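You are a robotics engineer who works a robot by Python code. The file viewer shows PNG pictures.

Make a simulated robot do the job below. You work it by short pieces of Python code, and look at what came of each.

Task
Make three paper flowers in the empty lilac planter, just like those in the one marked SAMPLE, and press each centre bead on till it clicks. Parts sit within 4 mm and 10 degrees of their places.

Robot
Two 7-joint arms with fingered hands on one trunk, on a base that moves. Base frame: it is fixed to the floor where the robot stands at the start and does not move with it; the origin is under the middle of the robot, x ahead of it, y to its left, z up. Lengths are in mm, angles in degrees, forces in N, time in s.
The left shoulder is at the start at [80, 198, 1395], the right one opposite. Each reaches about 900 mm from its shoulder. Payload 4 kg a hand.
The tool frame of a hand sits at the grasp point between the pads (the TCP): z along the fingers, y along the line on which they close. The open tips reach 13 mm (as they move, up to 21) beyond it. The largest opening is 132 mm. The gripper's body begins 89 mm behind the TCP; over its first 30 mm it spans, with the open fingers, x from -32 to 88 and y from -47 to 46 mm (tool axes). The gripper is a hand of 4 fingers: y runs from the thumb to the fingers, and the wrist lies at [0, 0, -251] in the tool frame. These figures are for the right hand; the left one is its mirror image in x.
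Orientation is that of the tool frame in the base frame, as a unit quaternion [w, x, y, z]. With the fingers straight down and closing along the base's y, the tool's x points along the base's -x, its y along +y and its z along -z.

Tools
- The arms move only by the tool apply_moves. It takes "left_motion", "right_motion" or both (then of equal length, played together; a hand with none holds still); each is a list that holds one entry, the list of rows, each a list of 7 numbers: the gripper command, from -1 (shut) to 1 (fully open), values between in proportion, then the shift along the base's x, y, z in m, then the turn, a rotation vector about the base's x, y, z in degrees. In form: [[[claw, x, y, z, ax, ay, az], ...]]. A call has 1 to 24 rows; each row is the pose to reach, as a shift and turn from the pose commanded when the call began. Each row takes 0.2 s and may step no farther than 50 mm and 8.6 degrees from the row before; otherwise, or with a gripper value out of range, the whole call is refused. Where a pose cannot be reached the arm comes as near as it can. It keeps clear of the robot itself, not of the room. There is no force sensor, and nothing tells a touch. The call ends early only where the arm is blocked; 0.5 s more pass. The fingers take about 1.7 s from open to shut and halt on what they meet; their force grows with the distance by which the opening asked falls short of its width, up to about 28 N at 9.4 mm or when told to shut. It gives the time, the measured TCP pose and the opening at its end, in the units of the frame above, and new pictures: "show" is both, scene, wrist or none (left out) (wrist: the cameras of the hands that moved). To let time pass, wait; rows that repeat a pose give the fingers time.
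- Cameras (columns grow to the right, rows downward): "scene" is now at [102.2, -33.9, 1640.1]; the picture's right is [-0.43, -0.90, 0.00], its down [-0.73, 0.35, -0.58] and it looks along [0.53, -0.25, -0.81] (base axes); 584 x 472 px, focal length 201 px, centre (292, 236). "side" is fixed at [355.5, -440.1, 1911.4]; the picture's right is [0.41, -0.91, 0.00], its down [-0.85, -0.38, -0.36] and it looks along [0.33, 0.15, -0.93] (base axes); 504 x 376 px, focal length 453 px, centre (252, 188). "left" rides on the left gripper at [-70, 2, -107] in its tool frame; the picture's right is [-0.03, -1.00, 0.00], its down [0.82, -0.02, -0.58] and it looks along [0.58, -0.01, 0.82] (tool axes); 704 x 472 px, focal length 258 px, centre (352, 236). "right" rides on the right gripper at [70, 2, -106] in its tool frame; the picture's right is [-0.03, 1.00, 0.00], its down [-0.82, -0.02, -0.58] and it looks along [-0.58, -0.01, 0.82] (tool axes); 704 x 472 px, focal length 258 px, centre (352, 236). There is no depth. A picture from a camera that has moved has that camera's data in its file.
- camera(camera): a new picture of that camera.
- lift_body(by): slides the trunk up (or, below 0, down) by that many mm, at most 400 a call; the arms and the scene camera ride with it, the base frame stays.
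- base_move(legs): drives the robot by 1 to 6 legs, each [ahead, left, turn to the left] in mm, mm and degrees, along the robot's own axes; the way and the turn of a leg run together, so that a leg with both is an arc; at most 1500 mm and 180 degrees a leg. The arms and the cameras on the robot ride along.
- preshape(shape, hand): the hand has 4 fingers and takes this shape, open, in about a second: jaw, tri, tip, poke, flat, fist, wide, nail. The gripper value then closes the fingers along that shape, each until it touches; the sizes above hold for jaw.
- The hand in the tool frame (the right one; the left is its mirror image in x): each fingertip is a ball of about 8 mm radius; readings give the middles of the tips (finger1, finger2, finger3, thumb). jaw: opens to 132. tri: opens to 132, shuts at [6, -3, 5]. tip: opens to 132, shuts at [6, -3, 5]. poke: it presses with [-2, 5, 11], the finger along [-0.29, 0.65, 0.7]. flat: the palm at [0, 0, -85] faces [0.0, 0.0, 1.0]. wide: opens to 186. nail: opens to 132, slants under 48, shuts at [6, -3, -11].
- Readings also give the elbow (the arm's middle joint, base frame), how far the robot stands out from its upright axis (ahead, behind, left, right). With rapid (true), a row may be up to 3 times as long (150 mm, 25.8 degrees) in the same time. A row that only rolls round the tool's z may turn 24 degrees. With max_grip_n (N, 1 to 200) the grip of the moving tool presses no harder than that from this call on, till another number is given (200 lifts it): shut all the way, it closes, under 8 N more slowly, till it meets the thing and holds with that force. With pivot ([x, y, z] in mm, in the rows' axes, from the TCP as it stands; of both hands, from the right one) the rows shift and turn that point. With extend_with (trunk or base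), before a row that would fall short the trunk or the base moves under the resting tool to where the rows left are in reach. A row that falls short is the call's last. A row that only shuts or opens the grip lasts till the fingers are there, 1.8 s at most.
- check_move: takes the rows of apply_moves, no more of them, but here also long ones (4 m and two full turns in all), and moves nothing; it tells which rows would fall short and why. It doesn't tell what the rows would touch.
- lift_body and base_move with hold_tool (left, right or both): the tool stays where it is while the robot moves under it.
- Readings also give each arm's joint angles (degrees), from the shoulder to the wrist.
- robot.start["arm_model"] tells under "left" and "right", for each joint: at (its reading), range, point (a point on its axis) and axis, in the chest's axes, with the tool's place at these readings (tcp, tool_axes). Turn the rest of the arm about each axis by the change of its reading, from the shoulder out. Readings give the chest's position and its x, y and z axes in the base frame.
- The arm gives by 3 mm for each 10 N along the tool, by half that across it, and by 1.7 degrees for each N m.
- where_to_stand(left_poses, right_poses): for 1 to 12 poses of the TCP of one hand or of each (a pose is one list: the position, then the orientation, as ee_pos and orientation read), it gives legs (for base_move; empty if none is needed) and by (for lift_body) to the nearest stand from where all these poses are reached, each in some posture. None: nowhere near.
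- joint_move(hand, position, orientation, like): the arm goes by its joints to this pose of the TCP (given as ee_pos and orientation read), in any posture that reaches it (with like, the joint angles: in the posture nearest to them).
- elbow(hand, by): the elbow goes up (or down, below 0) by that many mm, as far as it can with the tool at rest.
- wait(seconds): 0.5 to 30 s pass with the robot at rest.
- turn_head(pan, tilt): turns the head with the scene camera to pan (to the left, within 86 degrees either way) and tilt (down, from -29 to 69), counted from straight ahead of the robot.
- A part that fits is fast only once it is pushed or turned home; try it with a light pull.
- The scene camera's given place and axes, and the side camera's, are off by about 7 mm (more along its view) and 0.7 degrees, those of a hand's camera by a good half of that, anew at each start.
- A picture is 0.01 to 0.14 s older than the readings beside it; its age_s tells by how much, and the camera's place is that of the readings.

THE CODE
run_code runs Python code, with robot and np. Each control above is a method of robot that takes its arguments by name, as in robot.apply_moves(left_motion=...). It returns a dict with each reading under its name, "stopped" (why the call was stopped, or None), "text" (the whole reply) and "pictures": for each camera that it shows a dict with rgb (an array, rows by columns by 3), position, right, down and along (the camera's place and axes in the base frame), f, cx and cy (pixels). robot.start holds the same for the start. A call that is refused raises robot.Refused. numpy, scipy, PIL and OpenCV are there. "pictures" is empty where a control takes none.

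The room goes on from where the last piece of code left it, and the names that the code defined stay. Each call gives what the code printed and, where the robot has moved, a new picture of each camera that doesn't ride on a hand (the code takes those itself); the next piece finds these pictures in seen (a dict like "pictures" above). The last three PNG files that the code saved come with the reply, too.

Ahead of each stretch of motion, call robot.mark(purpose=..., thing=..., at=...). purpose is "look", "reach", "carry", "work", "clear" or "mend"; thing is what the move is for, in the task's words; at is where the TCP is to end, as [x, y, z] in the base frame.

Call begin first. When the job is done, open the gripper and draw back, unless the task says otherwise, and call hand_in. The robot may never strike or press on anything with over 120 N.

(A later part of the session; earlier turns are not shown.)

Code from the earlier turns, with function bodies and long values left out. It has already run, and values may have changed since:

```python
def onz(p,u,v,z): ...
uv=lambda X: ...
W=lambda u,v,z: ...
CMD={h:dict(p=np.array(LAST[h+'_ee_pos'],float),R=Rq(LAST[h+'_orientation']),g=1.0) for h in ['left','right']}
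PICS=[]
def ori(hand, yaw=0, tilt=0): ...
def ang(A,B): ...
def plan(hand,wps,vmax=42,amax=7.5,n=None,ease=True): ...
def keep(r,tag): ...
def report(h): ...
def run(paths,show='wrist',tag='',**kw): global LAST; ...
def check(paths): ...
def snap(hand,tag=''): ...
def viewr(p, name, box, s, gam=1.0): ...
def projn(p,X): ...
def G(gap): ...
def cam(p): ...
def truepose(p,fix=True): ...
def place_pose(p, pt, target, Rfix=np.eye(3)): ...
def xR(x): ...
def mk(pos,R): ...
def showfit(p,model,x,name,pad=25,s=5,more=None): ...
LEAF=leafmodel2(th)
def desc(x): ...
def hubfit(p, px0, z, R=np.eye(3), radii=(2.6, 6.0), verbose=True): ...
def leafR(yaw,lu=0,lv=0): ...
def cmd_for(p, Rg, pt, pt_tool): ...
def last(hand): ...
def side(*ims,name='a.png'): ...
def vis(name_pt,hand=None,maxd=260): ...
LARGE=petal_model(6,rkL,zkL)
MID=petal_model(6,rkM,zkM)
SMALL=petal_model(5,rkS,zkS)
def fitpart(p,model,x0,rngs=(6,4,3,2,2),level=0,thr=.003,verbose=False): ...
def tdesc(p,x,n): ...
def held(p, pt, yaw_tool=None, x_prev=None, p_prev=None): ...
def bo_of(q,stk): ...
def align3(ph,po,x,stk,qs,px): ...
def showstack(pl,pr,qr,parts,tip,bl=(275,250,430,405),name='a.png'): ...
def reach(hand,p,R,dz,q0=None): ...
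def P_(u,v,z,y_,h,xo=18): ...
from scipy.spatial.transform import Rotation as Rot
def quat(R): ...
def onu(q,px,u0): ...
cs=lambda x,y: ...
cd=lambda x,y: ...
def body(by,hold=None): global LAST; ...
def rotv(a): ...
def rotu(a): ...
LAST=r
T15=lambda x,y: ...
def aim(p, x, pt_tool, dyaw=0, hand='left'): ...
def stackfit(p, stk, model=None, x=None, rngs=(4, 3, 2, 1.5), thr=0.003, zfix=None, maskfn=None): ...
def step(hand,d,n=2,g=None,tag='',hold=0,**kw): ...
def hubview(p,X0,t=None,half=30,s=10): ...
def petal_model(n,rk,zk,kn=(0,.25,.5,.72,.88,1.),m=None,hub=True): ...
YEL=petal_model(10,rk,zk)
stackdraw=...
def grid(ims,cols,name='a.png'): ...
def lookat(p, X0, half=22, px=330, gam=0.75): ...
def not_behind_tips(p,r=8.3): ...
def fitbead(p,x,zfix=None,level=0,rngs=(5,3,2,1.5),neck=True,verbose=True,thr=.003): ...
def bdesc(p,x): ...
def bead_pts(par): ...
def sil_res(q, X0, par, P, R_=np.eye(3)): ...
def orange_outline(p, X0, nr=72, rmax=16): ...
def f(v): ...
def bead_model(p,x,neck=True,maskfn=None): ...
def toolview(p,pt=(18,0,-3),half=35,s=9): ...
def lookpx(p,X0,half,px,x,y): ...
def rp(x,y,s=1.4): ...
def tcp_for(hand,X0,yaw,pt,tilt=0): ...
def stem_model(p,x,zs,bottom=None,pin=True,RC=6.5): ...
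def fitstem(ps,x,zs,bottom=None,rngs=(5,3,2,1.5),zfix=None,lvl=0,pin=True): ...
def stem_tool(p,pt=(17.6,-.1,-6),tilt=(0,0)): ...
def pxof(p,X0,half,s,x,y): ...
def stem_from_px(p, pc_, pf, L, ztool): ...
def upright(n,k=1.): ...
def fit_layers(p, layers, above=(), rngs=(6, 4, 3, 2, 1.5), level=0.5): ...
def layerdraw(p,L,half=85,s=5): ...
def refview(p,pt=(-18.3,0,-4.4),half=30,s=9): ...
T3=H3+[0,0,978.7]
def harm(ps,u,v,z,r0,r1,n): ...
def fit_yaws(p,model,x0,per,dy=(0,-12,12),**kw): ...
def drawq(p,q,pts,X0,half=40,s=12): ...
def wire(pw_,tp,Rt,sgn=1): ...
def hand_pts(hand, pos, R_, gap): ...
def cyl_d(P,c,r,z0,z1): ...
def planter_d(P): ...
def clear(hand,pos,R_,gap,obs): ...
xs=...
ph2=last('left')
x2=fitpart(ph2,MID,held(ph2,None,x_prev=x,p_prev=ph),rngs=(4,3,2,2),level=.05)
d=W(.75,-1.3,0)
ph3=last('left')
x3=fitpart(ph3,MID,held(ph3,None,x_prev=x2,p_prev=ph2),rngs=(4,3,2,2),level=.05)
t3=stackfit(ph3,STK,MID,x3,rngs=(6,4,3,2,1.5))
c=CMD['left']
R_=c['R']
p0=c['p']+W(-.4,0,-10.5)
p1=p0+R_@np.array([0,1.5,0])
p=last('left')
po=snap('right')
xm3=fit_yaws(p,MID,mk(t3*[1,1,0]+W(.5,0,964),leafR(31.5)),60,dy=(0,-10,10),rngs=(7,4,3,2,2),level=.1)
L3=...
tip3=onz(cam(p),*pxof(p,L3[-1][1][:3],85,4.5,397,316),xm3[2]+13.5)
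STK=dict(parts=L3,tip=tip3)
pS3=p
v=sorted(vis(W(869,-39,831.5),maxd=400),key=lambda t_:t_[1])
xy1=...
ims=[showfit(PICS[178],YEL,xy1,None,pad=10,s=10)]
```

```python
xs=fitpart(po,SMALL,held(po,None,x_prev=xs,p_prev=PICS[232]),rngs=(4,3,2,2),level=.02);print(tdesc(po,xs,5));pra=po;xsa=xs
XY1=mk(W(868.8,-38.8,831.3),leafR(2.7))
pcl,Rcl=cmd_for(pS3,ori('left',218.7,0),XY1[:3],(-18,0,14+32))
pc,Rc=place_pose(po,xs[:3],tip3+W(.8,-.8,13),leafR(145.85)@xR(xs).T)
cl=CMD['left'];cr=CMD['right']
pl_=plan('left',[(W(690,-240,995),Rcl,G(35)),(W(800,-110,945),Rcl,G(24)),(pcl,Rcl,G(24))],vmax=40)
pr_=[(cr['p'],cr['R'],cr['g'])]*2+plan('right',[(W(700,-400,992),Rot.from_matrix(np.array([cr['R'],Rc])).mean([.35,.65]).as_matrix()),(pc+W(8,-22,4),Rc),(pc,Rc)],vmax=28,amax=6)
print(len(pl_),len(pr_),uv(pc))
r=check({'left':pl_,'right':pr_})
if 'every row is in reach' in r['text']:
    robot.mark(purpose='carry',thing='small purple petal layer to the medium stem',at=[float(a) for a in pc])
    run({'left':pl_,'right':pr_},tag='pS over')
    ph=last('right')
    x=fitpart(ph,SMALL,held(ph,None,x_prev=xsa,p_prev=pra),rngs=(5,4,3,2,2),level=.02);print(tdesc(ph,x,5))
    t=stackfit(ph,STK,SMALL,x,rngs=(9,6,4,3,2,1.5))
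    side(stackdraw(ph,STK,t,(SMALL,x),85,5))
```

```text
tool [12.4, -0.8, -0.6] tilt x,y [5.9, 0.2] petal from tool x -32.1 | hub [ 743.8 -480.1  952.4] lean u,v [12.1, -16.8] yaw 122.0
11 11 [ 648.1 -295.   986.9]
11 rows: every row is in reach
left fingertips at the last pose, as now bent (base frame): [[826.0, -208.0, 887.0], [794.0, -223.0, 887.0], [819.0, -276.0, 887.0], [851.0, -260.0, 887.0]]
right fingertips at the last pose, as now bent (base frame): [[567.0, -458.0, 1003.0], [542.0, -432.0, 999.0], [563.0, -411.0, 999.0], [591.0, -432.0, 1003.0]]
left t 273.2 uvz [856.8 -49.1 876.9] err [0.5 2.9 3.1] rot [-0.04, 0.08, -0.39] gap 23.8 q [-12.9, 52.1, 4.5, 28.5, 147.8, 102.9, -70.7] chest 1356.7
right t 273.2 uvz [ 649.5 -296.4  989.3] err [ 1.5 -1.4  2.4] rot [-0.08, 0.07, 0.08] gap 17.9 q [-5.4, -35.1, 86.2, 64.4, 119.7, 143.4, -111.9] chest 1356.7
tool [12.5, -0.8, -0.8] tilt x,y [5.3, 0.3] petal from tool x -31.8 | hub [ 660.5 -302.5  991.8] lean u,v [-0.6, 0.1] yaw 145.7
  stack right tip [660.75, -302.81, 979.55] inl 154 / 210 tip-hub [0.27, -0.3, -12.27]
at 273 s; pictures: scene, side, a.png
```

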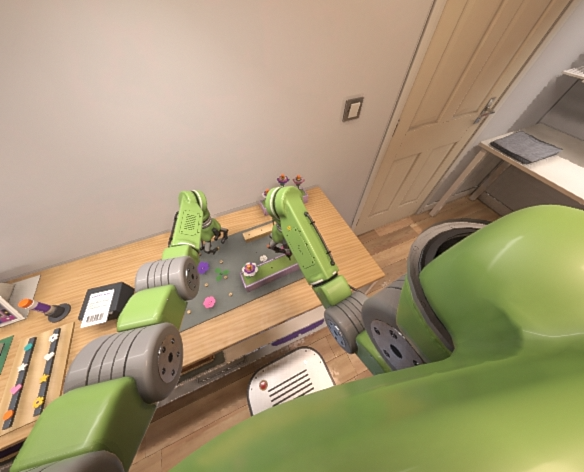

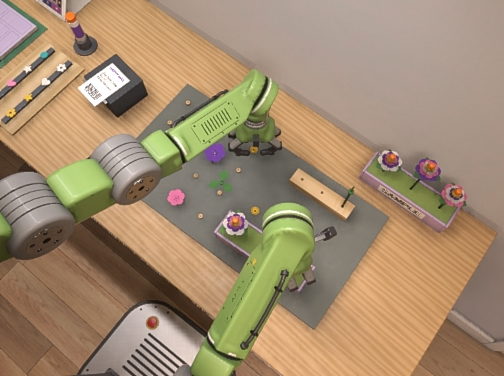

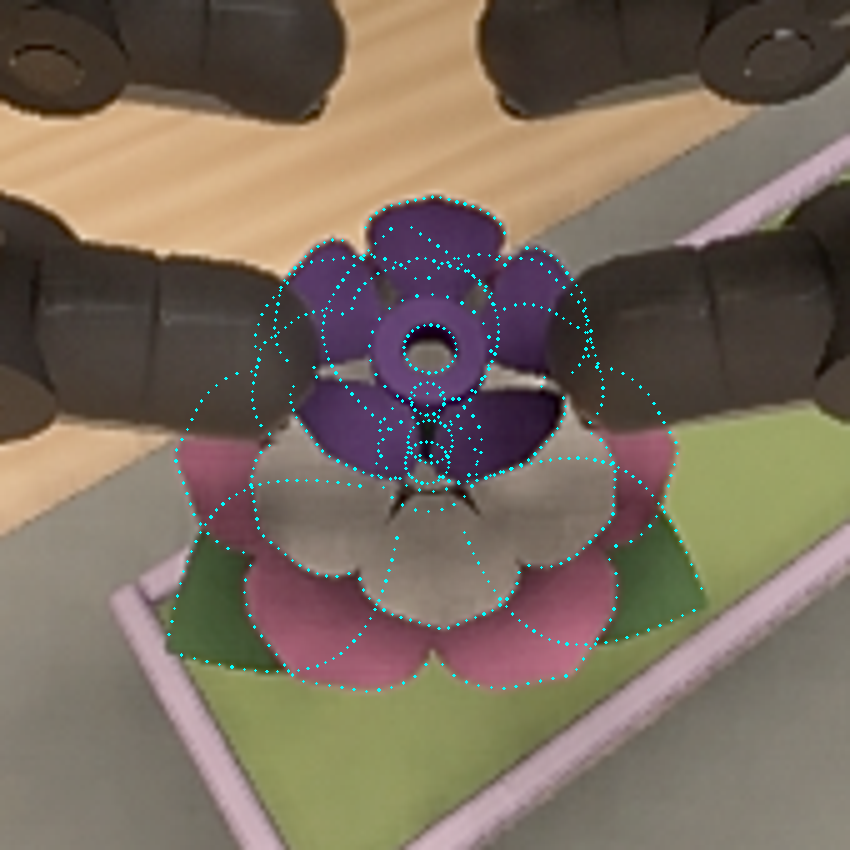

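```python
step('right',W(.2,-.2,-6),n=2,tag='pS near')
ph2=last('right');x2=fitpart(ph2,SMALL,held(ph2,None,x_prev=x,p_prev=ph),rngs=(4,3,2,2),level=.02);print(tdesc(ph2,x2,5))
t2=stackfit(ph2,STK,SMALL,x2,rngs=(6,4,3,2,1.5))
side(hubview(ph2,x2[:3],None,20,15),hubview(ph2,x2[:3],t2,20,15))
```

```text
right t 273.9 uvz [ 649.7 -295.8  984.4] err [ 1.4 -0.7  3.5] rot [0.07, 0.14, 0.08] gap 17.9 q [-5.3, -34.6, 85.0, 64.7, 120.4, 142.6, -111.2] chest 1356.7
tool [12.7, -0.8, -1.2] tilt x,y [5.2, 0.3] petal from tool x -31.6 | hub [ 660.6 -302.1  986.3] lean u,v [-0.6, 0.1] yaw 145.4
  stack right tip [660.32, -302.48, 978.83] inl 159 / 221 tip-hub [-0.24, -0.33, -7.49]
at 274 s; pictures: scene, side, a.png
```

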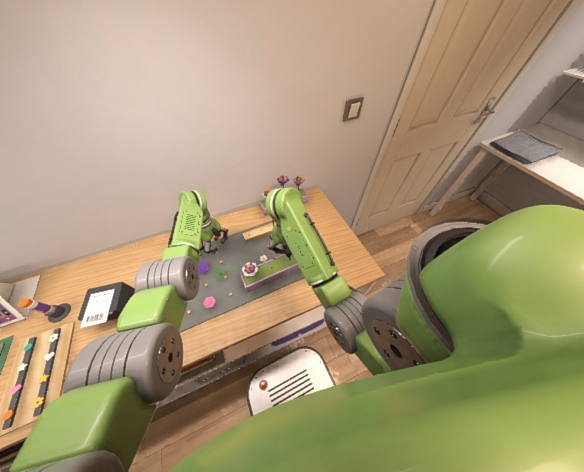

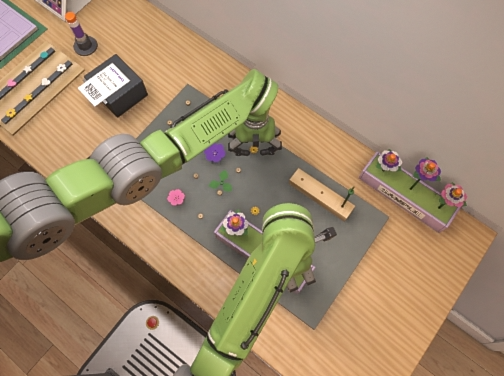

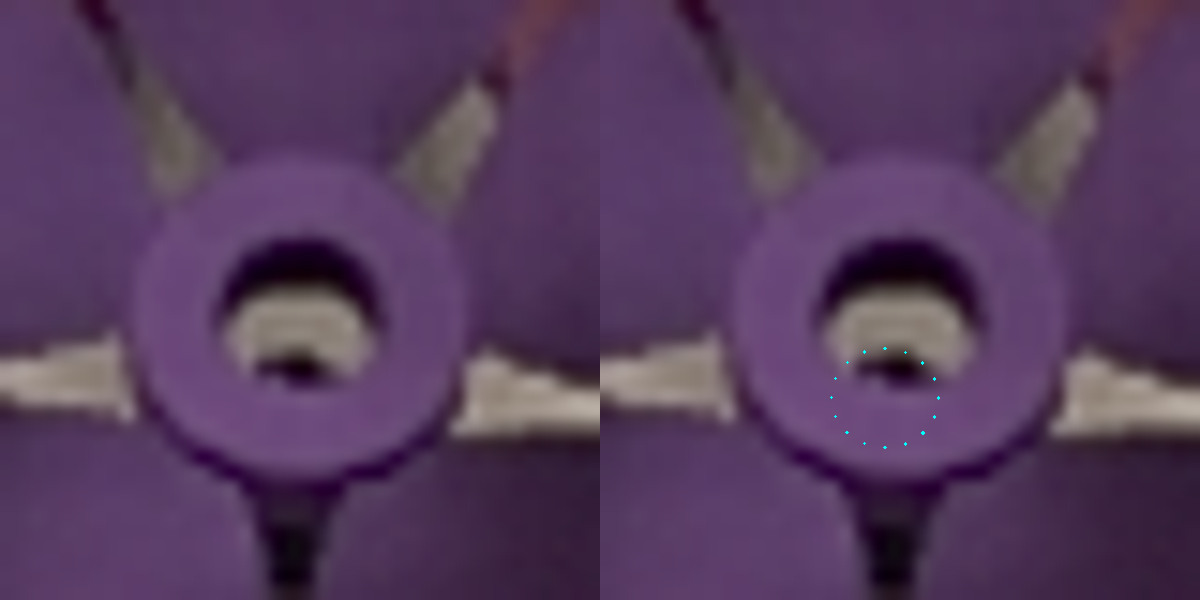

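```python
c=CMD['right'];d=W(-.1,-.2,0)
run({'right':[(c['p']+d+[0,0,z_],c['R'],c['g']) for z_ in(-2.5,-5.5,-9,-12.5,-14.5)]},tag='pS on')
ph3=last('right');x3=fitpart(ph3,SMALL,held(ph3,None,x_prev=x2,p_prev=ph2),rngs=(4,3,2,2),level=.02);print(tdesc(ph3,x3,5))
t3=stackfit(ph3,STK,SMALL,x3,rngs=(6,4,3,2,1.5))
side(hubview(ph3,x3[:3],None,20,15),stackdraw(ph3,STK,t3,(SMALL,x3),85,3.5))
```

```text
right t 275.2 uvz [ 648.8 -295.6  970.9] err [ 0.7 -0.3  4.5] rot [-0.08, 0.07, 0.08] gap 17.9 q [-5.5, -34.2, 81.8, 66.2, 122.3, 140.1, -109.1] chest 1356.7
tool [12.7, -0.7, -1.0] tilt x,y [5.2, -0.4] petal from tool x -31.7 | hub [ 659.4 -299.4  973.4] lean u,v [-0.3, 0.6] yaw 145.4
  stack right tip [659.46, -300.17, 980.28] inl 172 / 267 tip-hub [0.08, -0.78, 6.91]
at 275 s; pictures: scene, side, a.png
```

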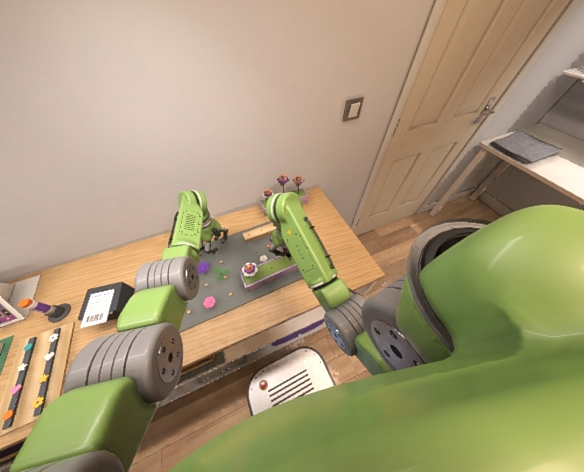

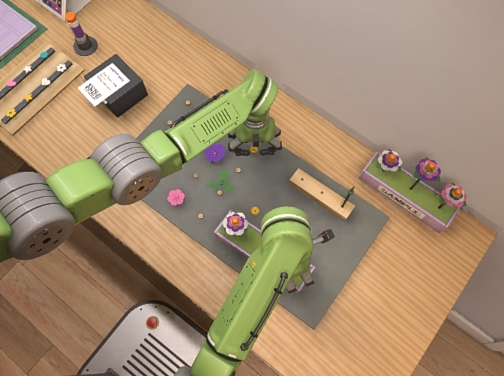

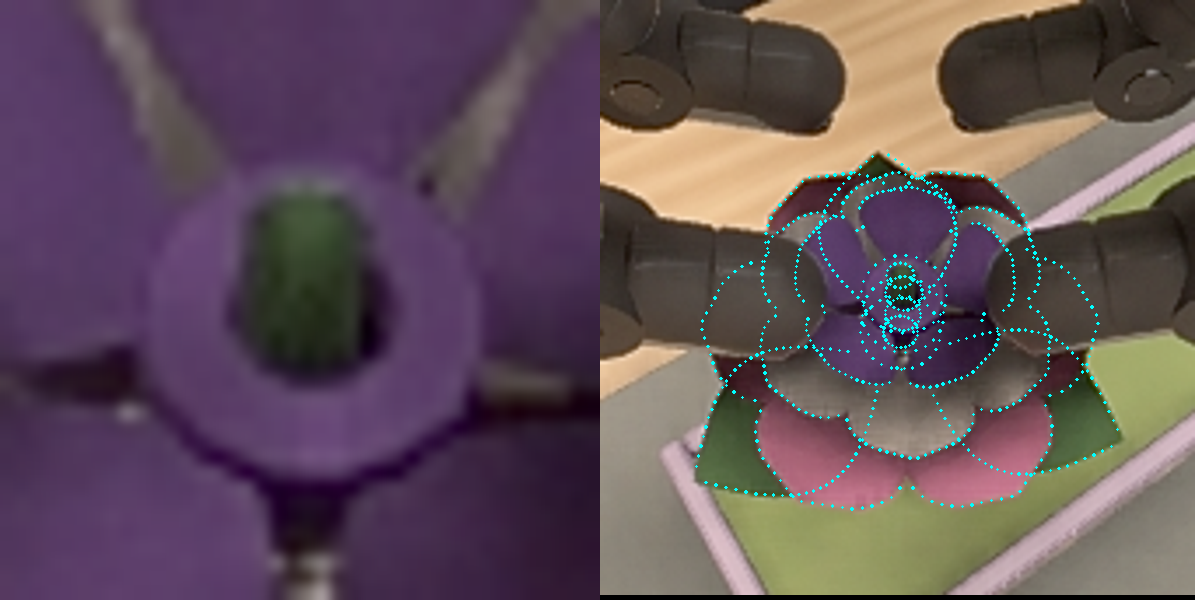

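```python
c=CMD['right'];R_=c['R'];p0=c['p']
robot.mark(purpose='clear',thing='small purple petal layer',at=[float(a) for a in p0+[0,0,24]])
run({'right':[(p0,R_,G(32)),(p0+[0,0,5],R_,G(32)),(p0+[0,0,15],R_,G(32)),(p0+[0,0,24],R_,G(32))]},tag='pS released',max_grip_n=200)
p=last('right')
xs3_=fit_yaws(p,SMALL,mk(t3-[0,0,9.5],leafR(145.5)),72,dy=(0,-10,10),rngs=(7,4,3,2,2),level=.1);print(desc(xs3_))
c0=xs3_[:3]
L3=[(SMALL,xs3_)]+fit_layers(p,[(MID,mk(c0-[0,0,4],leafR(31))),(LARGE,mk(c0-[0,0,8],leafR(-.5))),(LEAF,mk(c0-[0,0,12],leafR(33)))],above=[(SMALL,xs3_)])
side(layerdraw(p,L3,85,5))
```

```text
right t 277.7 uvz [ 648.6 -296.9  992.9] err [ 0.5 -1.5  2.5] rot [0.07, 0.14, 0.08] gap 29.3 q [-5.4, -35.3, 87.0, 64.1, 119.1, 144.3, -112.5] chest 1356.7
inliers 136 / 158
hub [ 660.8 -301.4  969.9] lean u,v [-0.0, 1.5] yaw 145.6
   118 hub [ 660.5 -301.3  965.3] lean u,v [0.3, 1.0] yaw 31.7
   97 hub [ 661.2 -302.1  960.9] lean u,v [-0.8, 1.6] yaw 0.1
   42 hub [ 661.5 -302.7  958.4] lean u,v [-0.8, 0.4] yaw 33.8
at 278 s; pictures: scene, side, a.png
```

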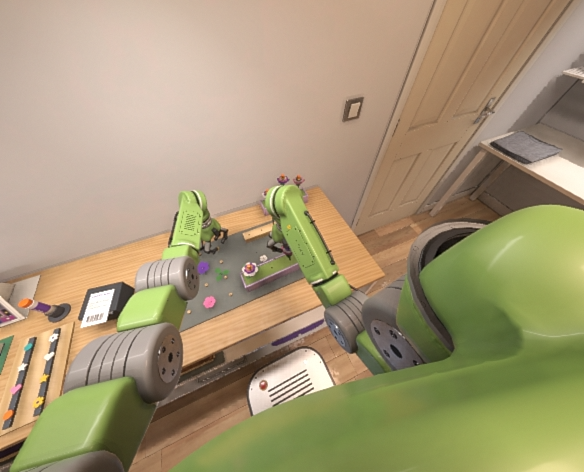

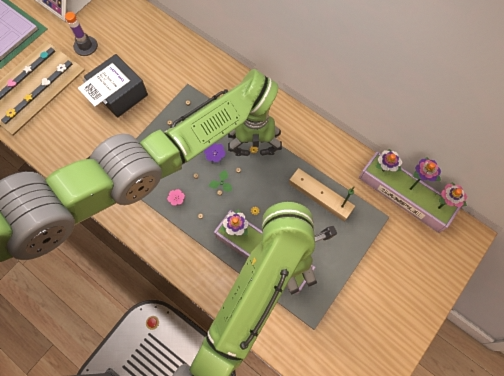

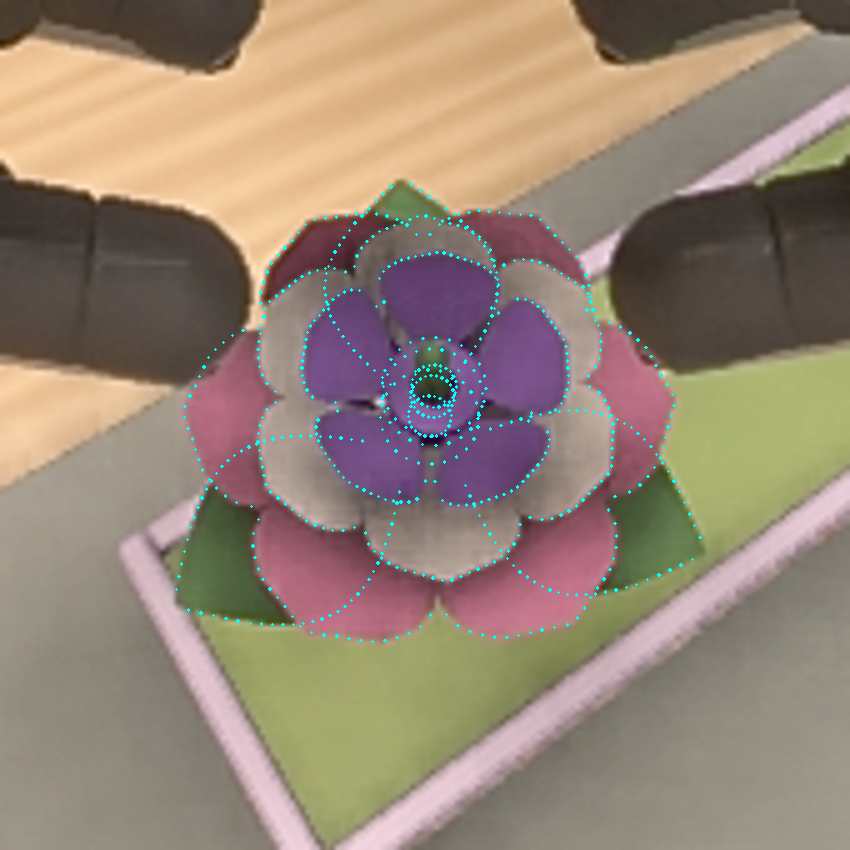

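```python
tip3=onz(cam(p),*pxof(p,L3[-1][1][:3],85,5,431,356),xs3_[2]+9.7);print(uv(tip3),uv(tip3-xs3_[:3]))
STK=dict(parts=L3,tip=tip3)
pr_=plan('right',[(W(700,-390,992),None,G(24)),(W(745,-470,945),ori('right',126,12),G(24))],vmax=36)
r=check({'right':pr_})
if 'every row is in reach' in r['text']:
    run({'right':pr_},show=None)
    robot.mark(purpose='reach',thing='yellow ring',at=[float(a) for a in CMD['left']['p']-[0,0,50]])
    r=body(-32)
    pl=snap('left','y1 hover')
    xy=fit_yaws(pl,YEL,XY1,36,dy=(0,),rngs=(8,5,3,2,2),level=.5);print(tdesc(pl,xy,10))
    p52=PICS[53];tp,Rt=truepose(p52);x53=fitpart(p52,YEL,mk(tp+Rt@np.array([18.3,-.4,-4]),Rt@np.diag([1.,-1,-1])),rngs=(4,3,2,2),level=.2);print('ref',uv(p52['tp']),tdesc(p52,x53,10),p52['tips'].tolist())
    side(showfit(pl,YEL,xy,None,pad=70,s=4),showfit(p52,YEL,x53,None,pad=20,s=7))
```

```text
[ 660.6 -301.9  979.6] [-0.2 -0.5  9.7]
8 rows: every row is in reach
right fingertips at the last pose, as now bent (base frame): [[607.0, -654.0, 954.0], [593.0, -622.0, 962.0], [637.0, -603.0, 962.0], [651.0, -636.0, 955.0]]
right t 279.8 uvz [ 746.4 -471.7  947.9] err [ 1.4 -1.7  2.9] rot [0.24, 0.08, 0.13] gap 23.6 q [22.0, 19.1, 53.3, 27.1, 131.9, 141.4, -110.9] chest 1356.6
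left t 280.9 uvz [855.9 -51.1 844.8] err [-0.3  1.   3. ] rot [-0.02, -0.04, -0.39] gap 23.8 q [-12.9, 51.5, 5.1, 28.7, 147.7, 103.1, -70.8] chest 1323.7
right t 280.9 uvz [ 745.8 -470.8  916.2] err [ 0.8 -0.8  3.2] rot [0.09, 0.05, 0.13] gap 23.6 q [22.0, 18.9, 52.7, 28.1, 131.7, 141.6, -111.1] chest 1323.7
trunk moved -32.9 None
inliers 140 / 148
tool [-16.4, 1.8, 12.7] tilt x,y [-1.3, -0.4] petal from tool x 0.3 | hub [867.9 -38.6 831.4] lean u,v [1.3, 0.4] yaw 2.8
ref [ 807.5 -383.2  827.2] tool [17.5, -0.5, -3.8] tilt x,y [2.2, -0.7] petal from tool x 0.1 | hub [ 797.4 -397.7  831.9] lean u,v [-1.0, -2.2] yaw -132.8 [[17.9, 14.8, -10.8], [-18.0, 13.8, -11.1], [-17.9, -13.6, -11.3], [17.5, -17.4, -11.6]]
at 281 s; pictures: scene, side, a.png
```

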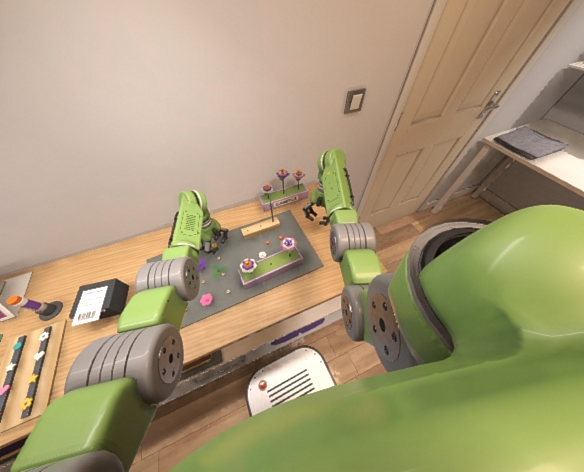

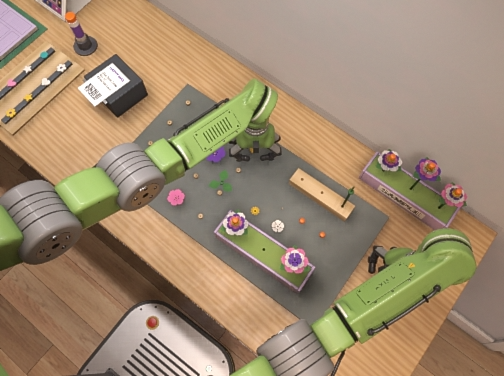

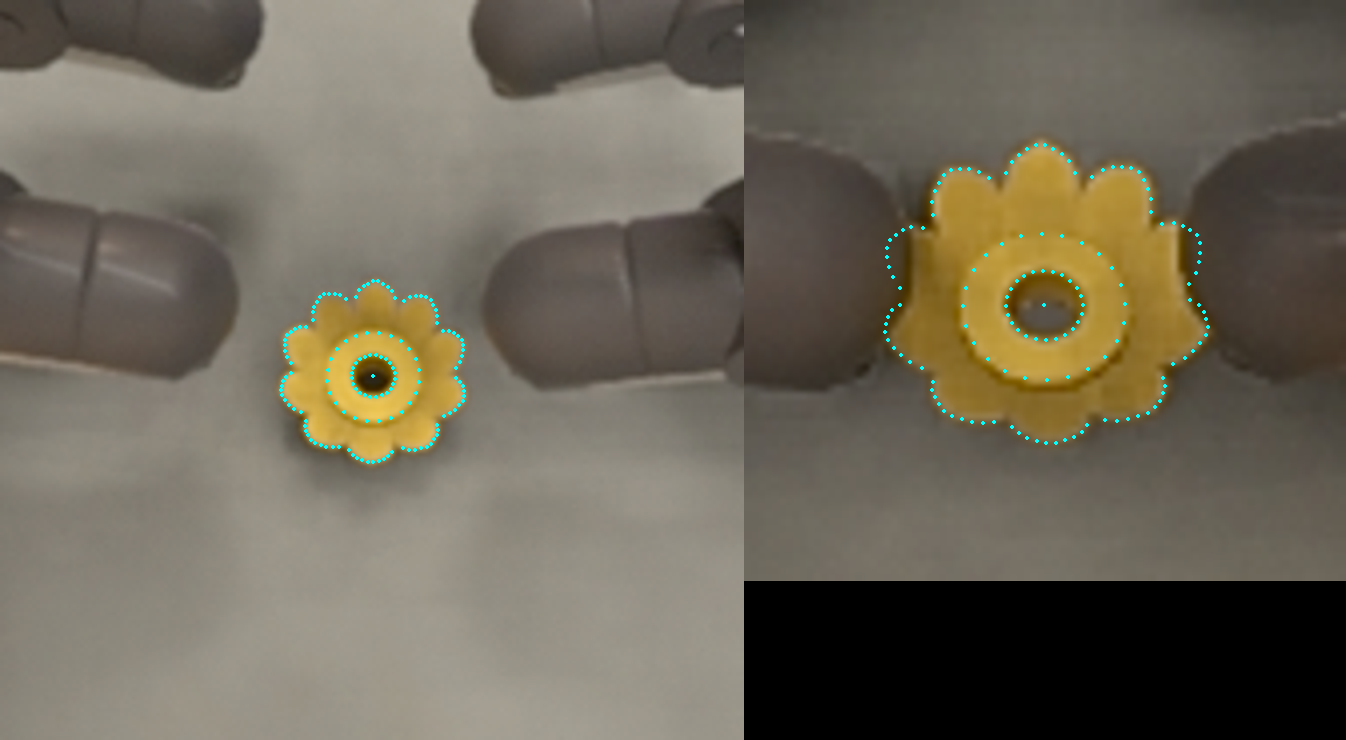

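```python
import inspect
print(tdesc(pl,xy,10)); print(CMD['left']['p'],uv(CMD['left']['p']),CMD['left']['g'])
pos,Rg=aim(pl,xy,(-18.2,0,-4.0));print(uv(pos),ang(Rg,CMD['left']['R']))
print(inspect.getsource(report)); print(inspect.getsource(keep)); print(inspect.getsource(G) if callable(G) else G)
side(showfit(pl,YEL,xy,None,25,6),viewr(pl,None,(0,0,704,472),1.3,.7))
print(LAST['text'])
```

```text
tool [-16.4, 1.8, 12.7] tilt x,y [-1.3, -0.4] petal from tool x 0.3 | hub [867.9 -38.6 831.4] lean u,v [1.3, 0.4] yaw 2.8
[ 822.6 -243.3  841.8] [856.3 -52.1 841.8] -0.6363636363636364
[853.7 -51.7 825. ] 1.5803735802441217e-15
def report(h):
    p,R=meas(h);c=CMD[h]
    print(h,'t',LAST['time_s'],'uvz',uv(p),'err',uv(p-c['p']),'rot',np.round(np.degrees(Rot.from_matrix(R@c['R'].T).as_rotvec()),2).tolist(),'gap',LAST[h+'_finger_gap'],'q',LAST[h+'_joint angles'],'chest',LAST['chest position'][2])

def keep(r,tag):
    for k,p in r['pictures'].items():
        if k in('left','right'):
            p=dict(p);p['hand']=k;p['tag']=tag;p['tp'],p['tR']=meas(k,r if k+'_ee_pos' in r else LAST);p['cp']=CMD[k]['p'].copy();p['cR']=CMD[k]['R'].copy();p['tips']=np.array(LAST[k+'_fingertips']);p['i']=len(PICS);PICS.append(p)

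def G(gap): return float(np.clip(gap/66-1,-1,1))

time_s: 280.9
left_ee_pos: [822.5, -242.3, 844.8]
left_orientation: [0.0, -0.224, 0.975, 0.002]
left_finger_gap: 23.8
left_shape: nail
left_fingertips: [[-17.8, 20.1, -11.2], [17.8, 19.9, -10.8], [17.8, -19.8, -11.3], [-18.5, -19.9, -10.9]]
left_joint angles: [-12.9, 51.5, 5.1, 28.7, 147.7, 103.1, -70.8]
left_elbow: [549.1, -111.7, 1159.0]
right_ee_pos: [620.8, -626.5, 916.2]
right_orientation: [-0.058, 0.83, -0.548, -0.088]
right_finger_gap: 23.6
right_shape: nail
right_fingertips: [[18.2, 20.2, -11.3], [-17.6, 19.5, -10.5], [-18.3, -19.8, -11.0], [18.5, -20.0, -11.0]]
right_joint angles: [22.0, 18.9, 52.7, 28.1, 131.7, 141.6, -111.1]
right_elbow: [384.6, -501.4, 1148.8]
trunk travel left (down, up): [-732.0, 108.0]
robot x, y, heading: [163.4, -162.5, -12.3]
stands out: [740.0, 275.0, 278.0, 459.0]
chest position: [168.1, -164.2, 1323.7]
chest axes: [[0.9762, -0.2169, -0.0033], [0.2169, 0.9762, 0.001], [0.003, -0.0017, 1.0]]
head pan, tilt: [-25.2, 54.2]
at 281 s; pictures: a.png
```

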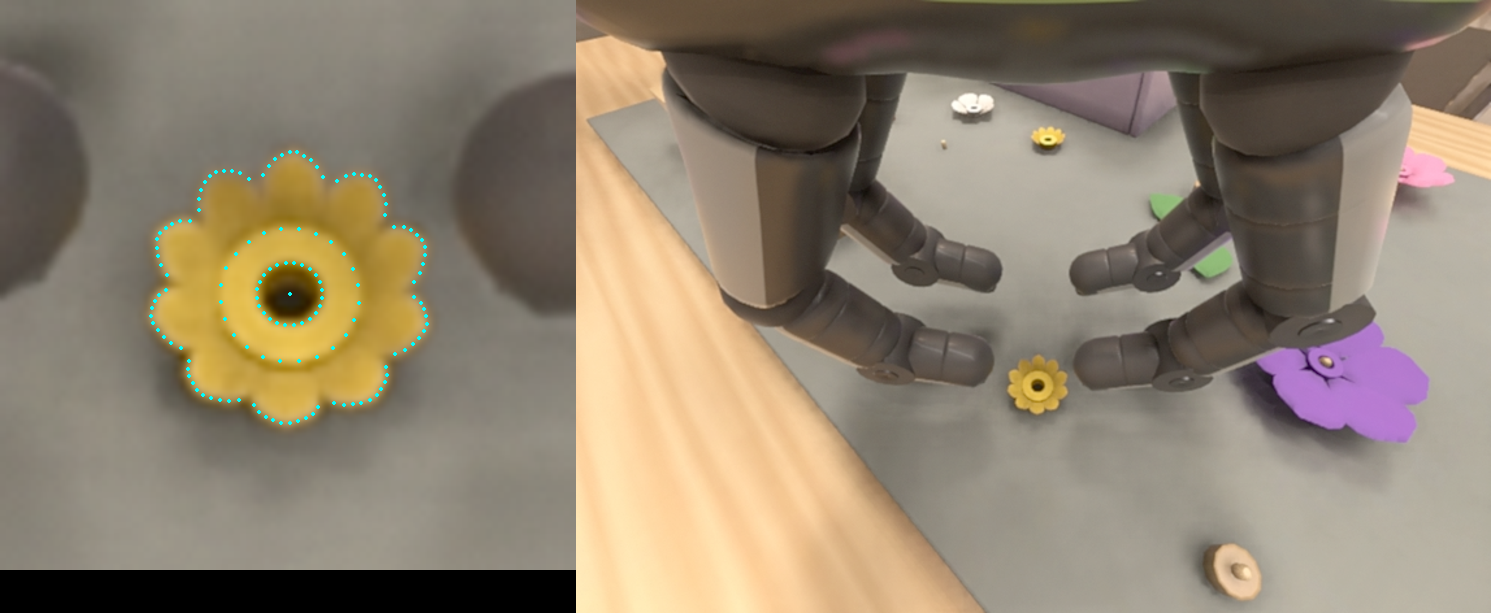

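```python
print(np.hypot(*YEL[0][:,:2].T).max(), YEL[0][:,2].min(),YEL[0][:,2].max())
robot.mark(purpose='reach',thing='yellow ring for the medium flower',at=pos.tolist())
r=run({'left':plan('left',[(pos+[0,0,8],Rg),(pos,Rg)],n=3,ease=False)},tag='y1 down',max_grip_n=200)
pl=last('left');xy2=fitpart(pl,YEL,xy,level=.5);print(tdesc(pl,xy2,10))
side(showfit(pl,YEL,xy2,None,45,5),viewr(pl,None,(150,100,550,400),2,.7))
```

```text
11.026107659386446 0.0 2.7570105431398737
left t 282.6 uvz [852.3 -50.3 828.6] err [-1.3  1.5  3.6] rot [-0.02, -0.04, -0.39] gap 23.8 q [-12.8, 52.4, 2.7, 27.8, 149.3, 99.6, -69.2] chest 1323.7
tool [-18.3, -0.8, -3.7] tilt x,y [-1.5, 0.1] petal from tool x 0.3 | hub [867.6 -39.  831.3] lean u,v [1.3, 0.9] yaw 2.7
at 283 s; pictures: scene, side, a.png
```

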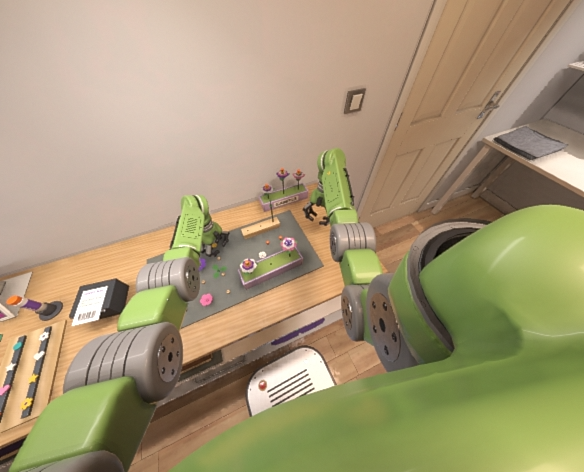

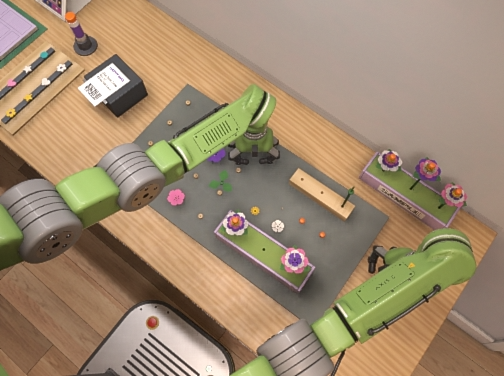

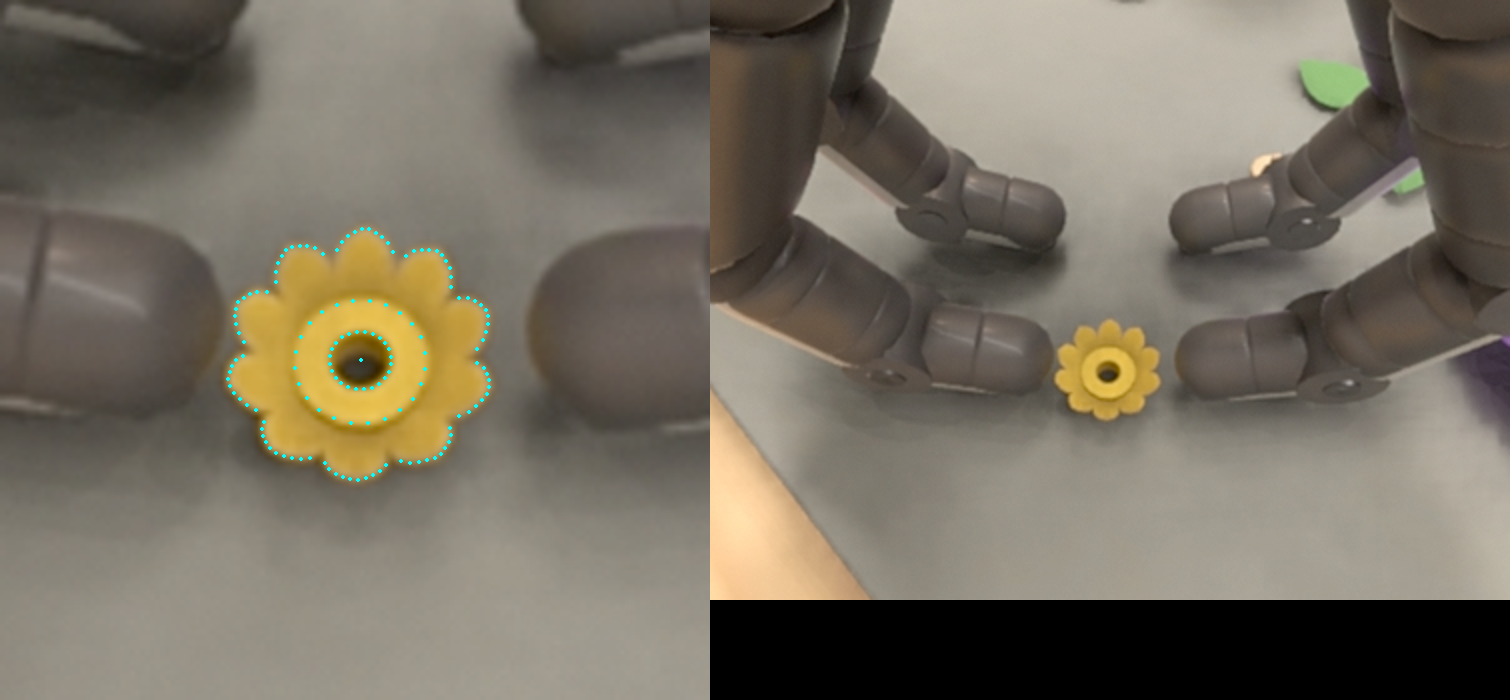

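```python
c=CMD['left'];pos2,Rg2=aim(pl,xy2,(-18.2,-.1,-4.0));print(uv(pos2-c['p']))
r=run({'left':[(pos2,c['R'],G(11))]*5},tag='y1 shut',max_grip_n=1.5)
pl=last('left');xy3=fitpart(pl,YEL,xy2,level=.2);print(tdesc(pl,xy3,10),LAST['left_fingertips'])
side(showfit(pl,YEL,xy3,None,45,5),viewr(pl,None,(150,100,550,400),2,.7))
```

```text
[ 0.5 -0.5 -0.4]
left t 284.1 uvz [852.7 -50.3 828.5] err [-1.6  1.9  3.8] rot [-0.02, -0.04, -0.39] gap 15.0 q [-12.8, 52.7, 2.4, 27.5, 149.4, 99.3, -69.1] chest 1323.7
tool [-17.8, -0.1, -2.4] tilt x,y [-3.2, -0.7] petal from tool x 0.3 | hub [867.1 -38.9 830. ] lean u,v [3.0, 1.2] yaw 2.8 [[-18.1, 15.0, -10.8], [18.9, 13.8, -10.9], [18.2, -13.9, -11.8], [-18.7, -15.7, -11.1]]
at 284 s; pictures: scene, side, a.png
```

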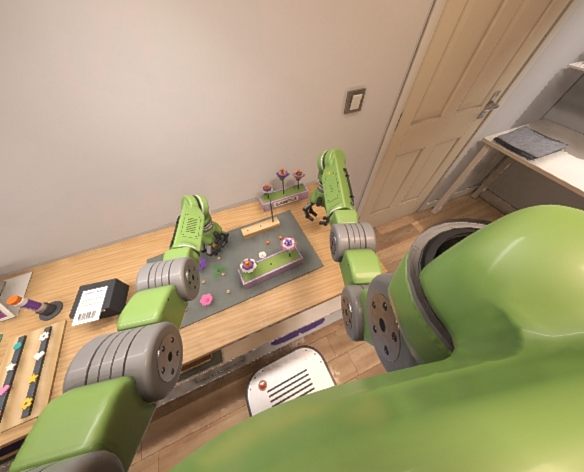

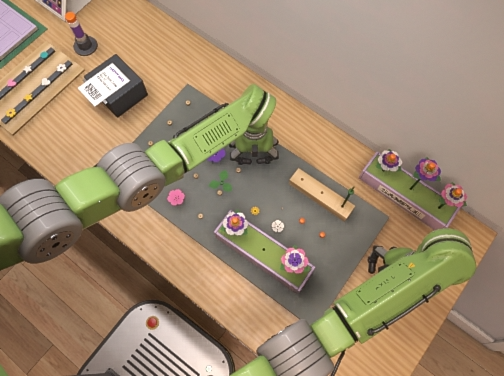

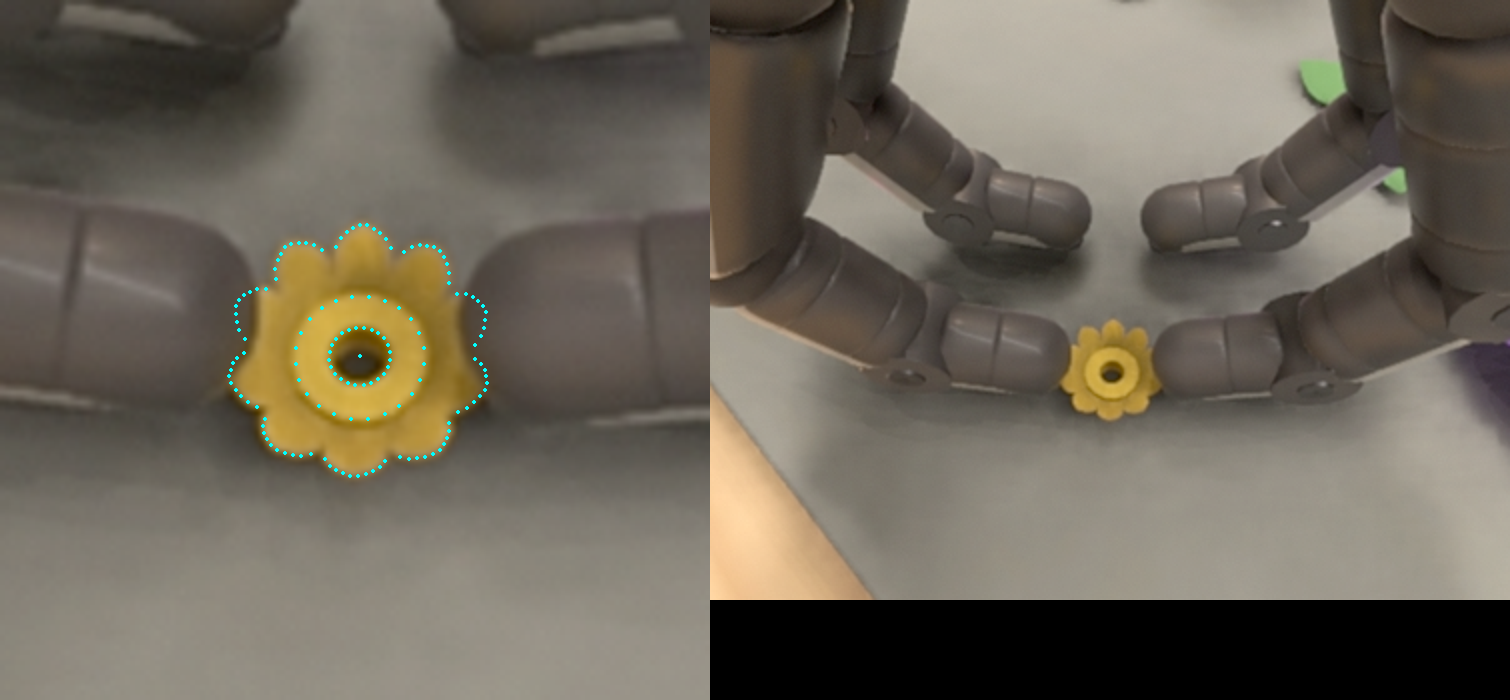

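```python
c=CMD['left'];p0=pl;x0=xy3
robot.mark(purpose='carry',thing='yellow ring for the medium flower',at=(STK['tip']+[0,0,10]).tolist())
r=run({'left':[(c['p']+[0,0,z],c['R'],c['g']) for z in(5,14,30,50)]},tag='y1 lift')
pl=last('left');xy4=fitpart(pl,YEL,held(pl,None,x_prev=x0,p_prev=p0),level=.2);print(tdesc(pl,xy4,10),LAST['left_fingertips'])
side(showfit(pl,YEL,xy4,None,45,5),viewr(pl,None,(0,0,704,472),1.3,.7))
print(STK['tip'],uv(STK['tip']),[desc(x) for m,x in STK['parts']])
```

```text
left t 286.0 uvz [853.9 -50.9 877.3] err [-0.3  1.3  2.6] rot [0.09, -0.01, -0.39] gap 12.4 q [-12.9, 45.9, 13.4, 33.2, 142.8, 113.0, -75.6] chest 1323.7
tool [-16.8, -0.1, 1.9] tilt x,y [-1.8, -0.1] petal from tool x 0.1 | hub [866.6 -40.6 874.1] lean u,v [1.5, 0.9] yaw 2.8 [[-18.4, 15.3, -10.1], [18.2, 12.0, -11.3], [17.9, -13.3, -12.2], [-17.3, -15.3, -10.7]]
[ 575.8 -442.8  979.6] [ 660.6 -301.9  979.6] ['hub [ 660.8 -301.4  969.9] lean u,v [-0.0, 1.5] yaw 145.6', 'hub [ 660.5 -301.3  965.3] lean u,v [0.3, 1.0] yaw 31.7', 'hub [ 661.2 -302.1  960.9] lean u,v [-0.8, 1.6] yaw 0.1', 'hub [ 661.5 -302.7  958.4] lean u,v [-0.8, 0.4] yaw 33.8']
at 286 s; pictures: scene, side, a.png
```

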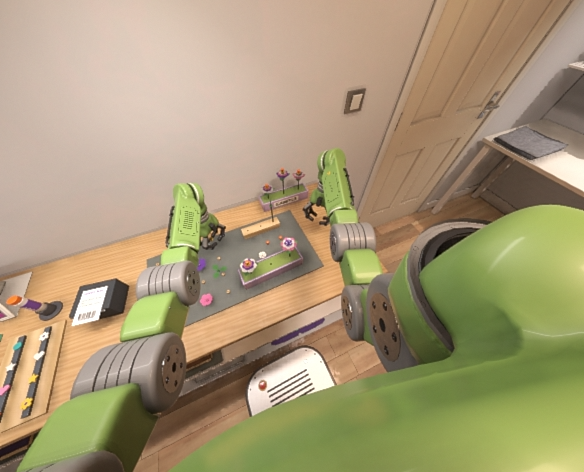

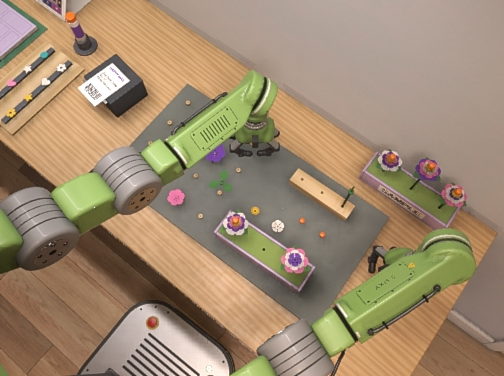

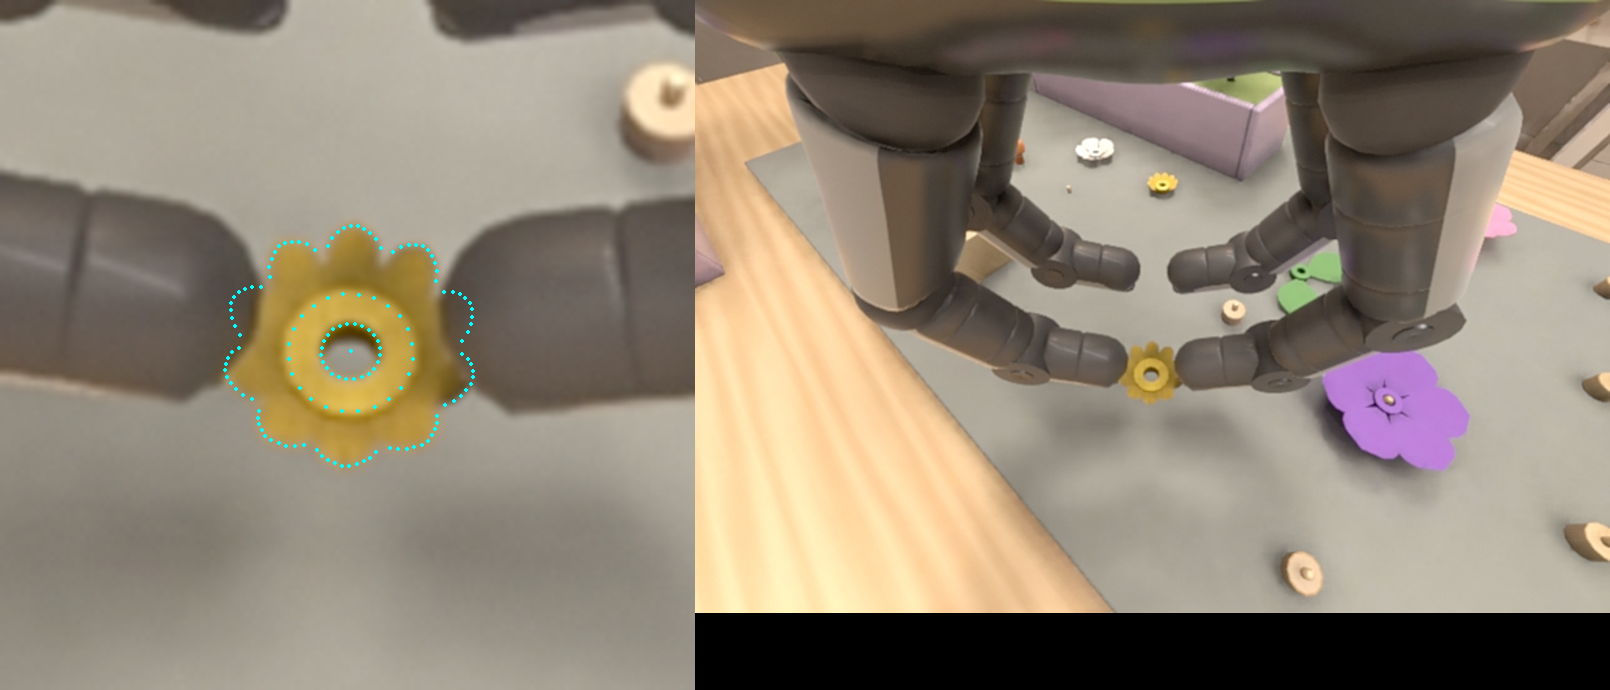

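```python
k=np.abs(YEL[0][:,1])<7.2
YELm=(YEL[0][k],YEL[1][k])
for p_,x_ in((p0,x0),(pl,xy4)):
    tp,Rt=truepose(p_);M=(YEL[0]@xR(x_).T+x_[:3]-tp)@Rt;k=np.abs(M[:,1])<7.0
    m=(YEL[0][k],YEL[1][k]);x__=fitpart(p_,m,x_,level=.2,rngs=(3,2,1.5,1.5));print(tdesc(p_,x__,10))
xy4=x__;YELm=m
print([(p['i'],p['hand'],p['tag']) for p in PICS if 'y' in p['tag'].lower()[:3] or 'yel' in p['tag'].lower()])
```

```text
tool [-18.0, -0.0, -2.9] tilt x,y [-2.5, -0.8] petal from tool x 0.1 | hub [867.2 -38.8 830.5] lean u,v [2.5, 0.8] yaw 2.9
tool [-18.0, -0.0, -0.6] tilt x,y [1.6, 0.0] petal from tool x 0.1 | hub [867.5 -39.9 876.6] lean u,v [-1.1, -1.1] yaw 2.8
[(62, 'right', 'y3 held'), (134, 'right', 'y3 hover'), (135, 'left', 'y3 hover'), (136, 'right', 'y3 over'), (138, 'right', 'y3 enter'), (140, 'right', 'y3 released'), (244, 'left', 'y1 hover'), (245, 'left', 'y1 down'), (246, 'left', 'y1 shut'), (247, 'left', 'y1 lift')]
at 286 s; pictures: none, as the robot has not moved
```

```python
ims=[toolview(PICS[i],(18,0,-2),50,4) for i in(62,134,138)]+[toolview(PICS[i],(-18,0,-2),50,4) for i in(246,247)]
grid(ims,3)
for i in(62,134,138,246,247): print(i,PICS[i]['tips'].tolist())
```

```text
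62 [[18.0, 15.5, -10.1], [-17.5, 12.5, -10.4], [-18.7, -11.4, -12.1], [17.4, -15.1, -10.5]]
134 [[18.0, 14.1, -10.1], [-17.5, 12.5, -10.4], [-18.7, -11.4, -12.1], [17.4, -15.1, -10.5]]
138 [[18.0, 14.1, -10.1], [-17.5, 12.5, -10.4], [-18.7, -11.4, -12.1], [17.4, -15.1, -10.5]]
246 [[-18.1, 15.0, -10.8], [18.9, 13.8, -10.9], [18.2, -13.9, -11.8], [-18.7, -15.7, -11.1]]
247 [[-18.4, 15.3, -10.1], [18.2, 12.0, -11.3], [17.9, -13.3, -12.2], [-17.3, -15.3, -10.7]]
at 286 s; pictures: a.png
```

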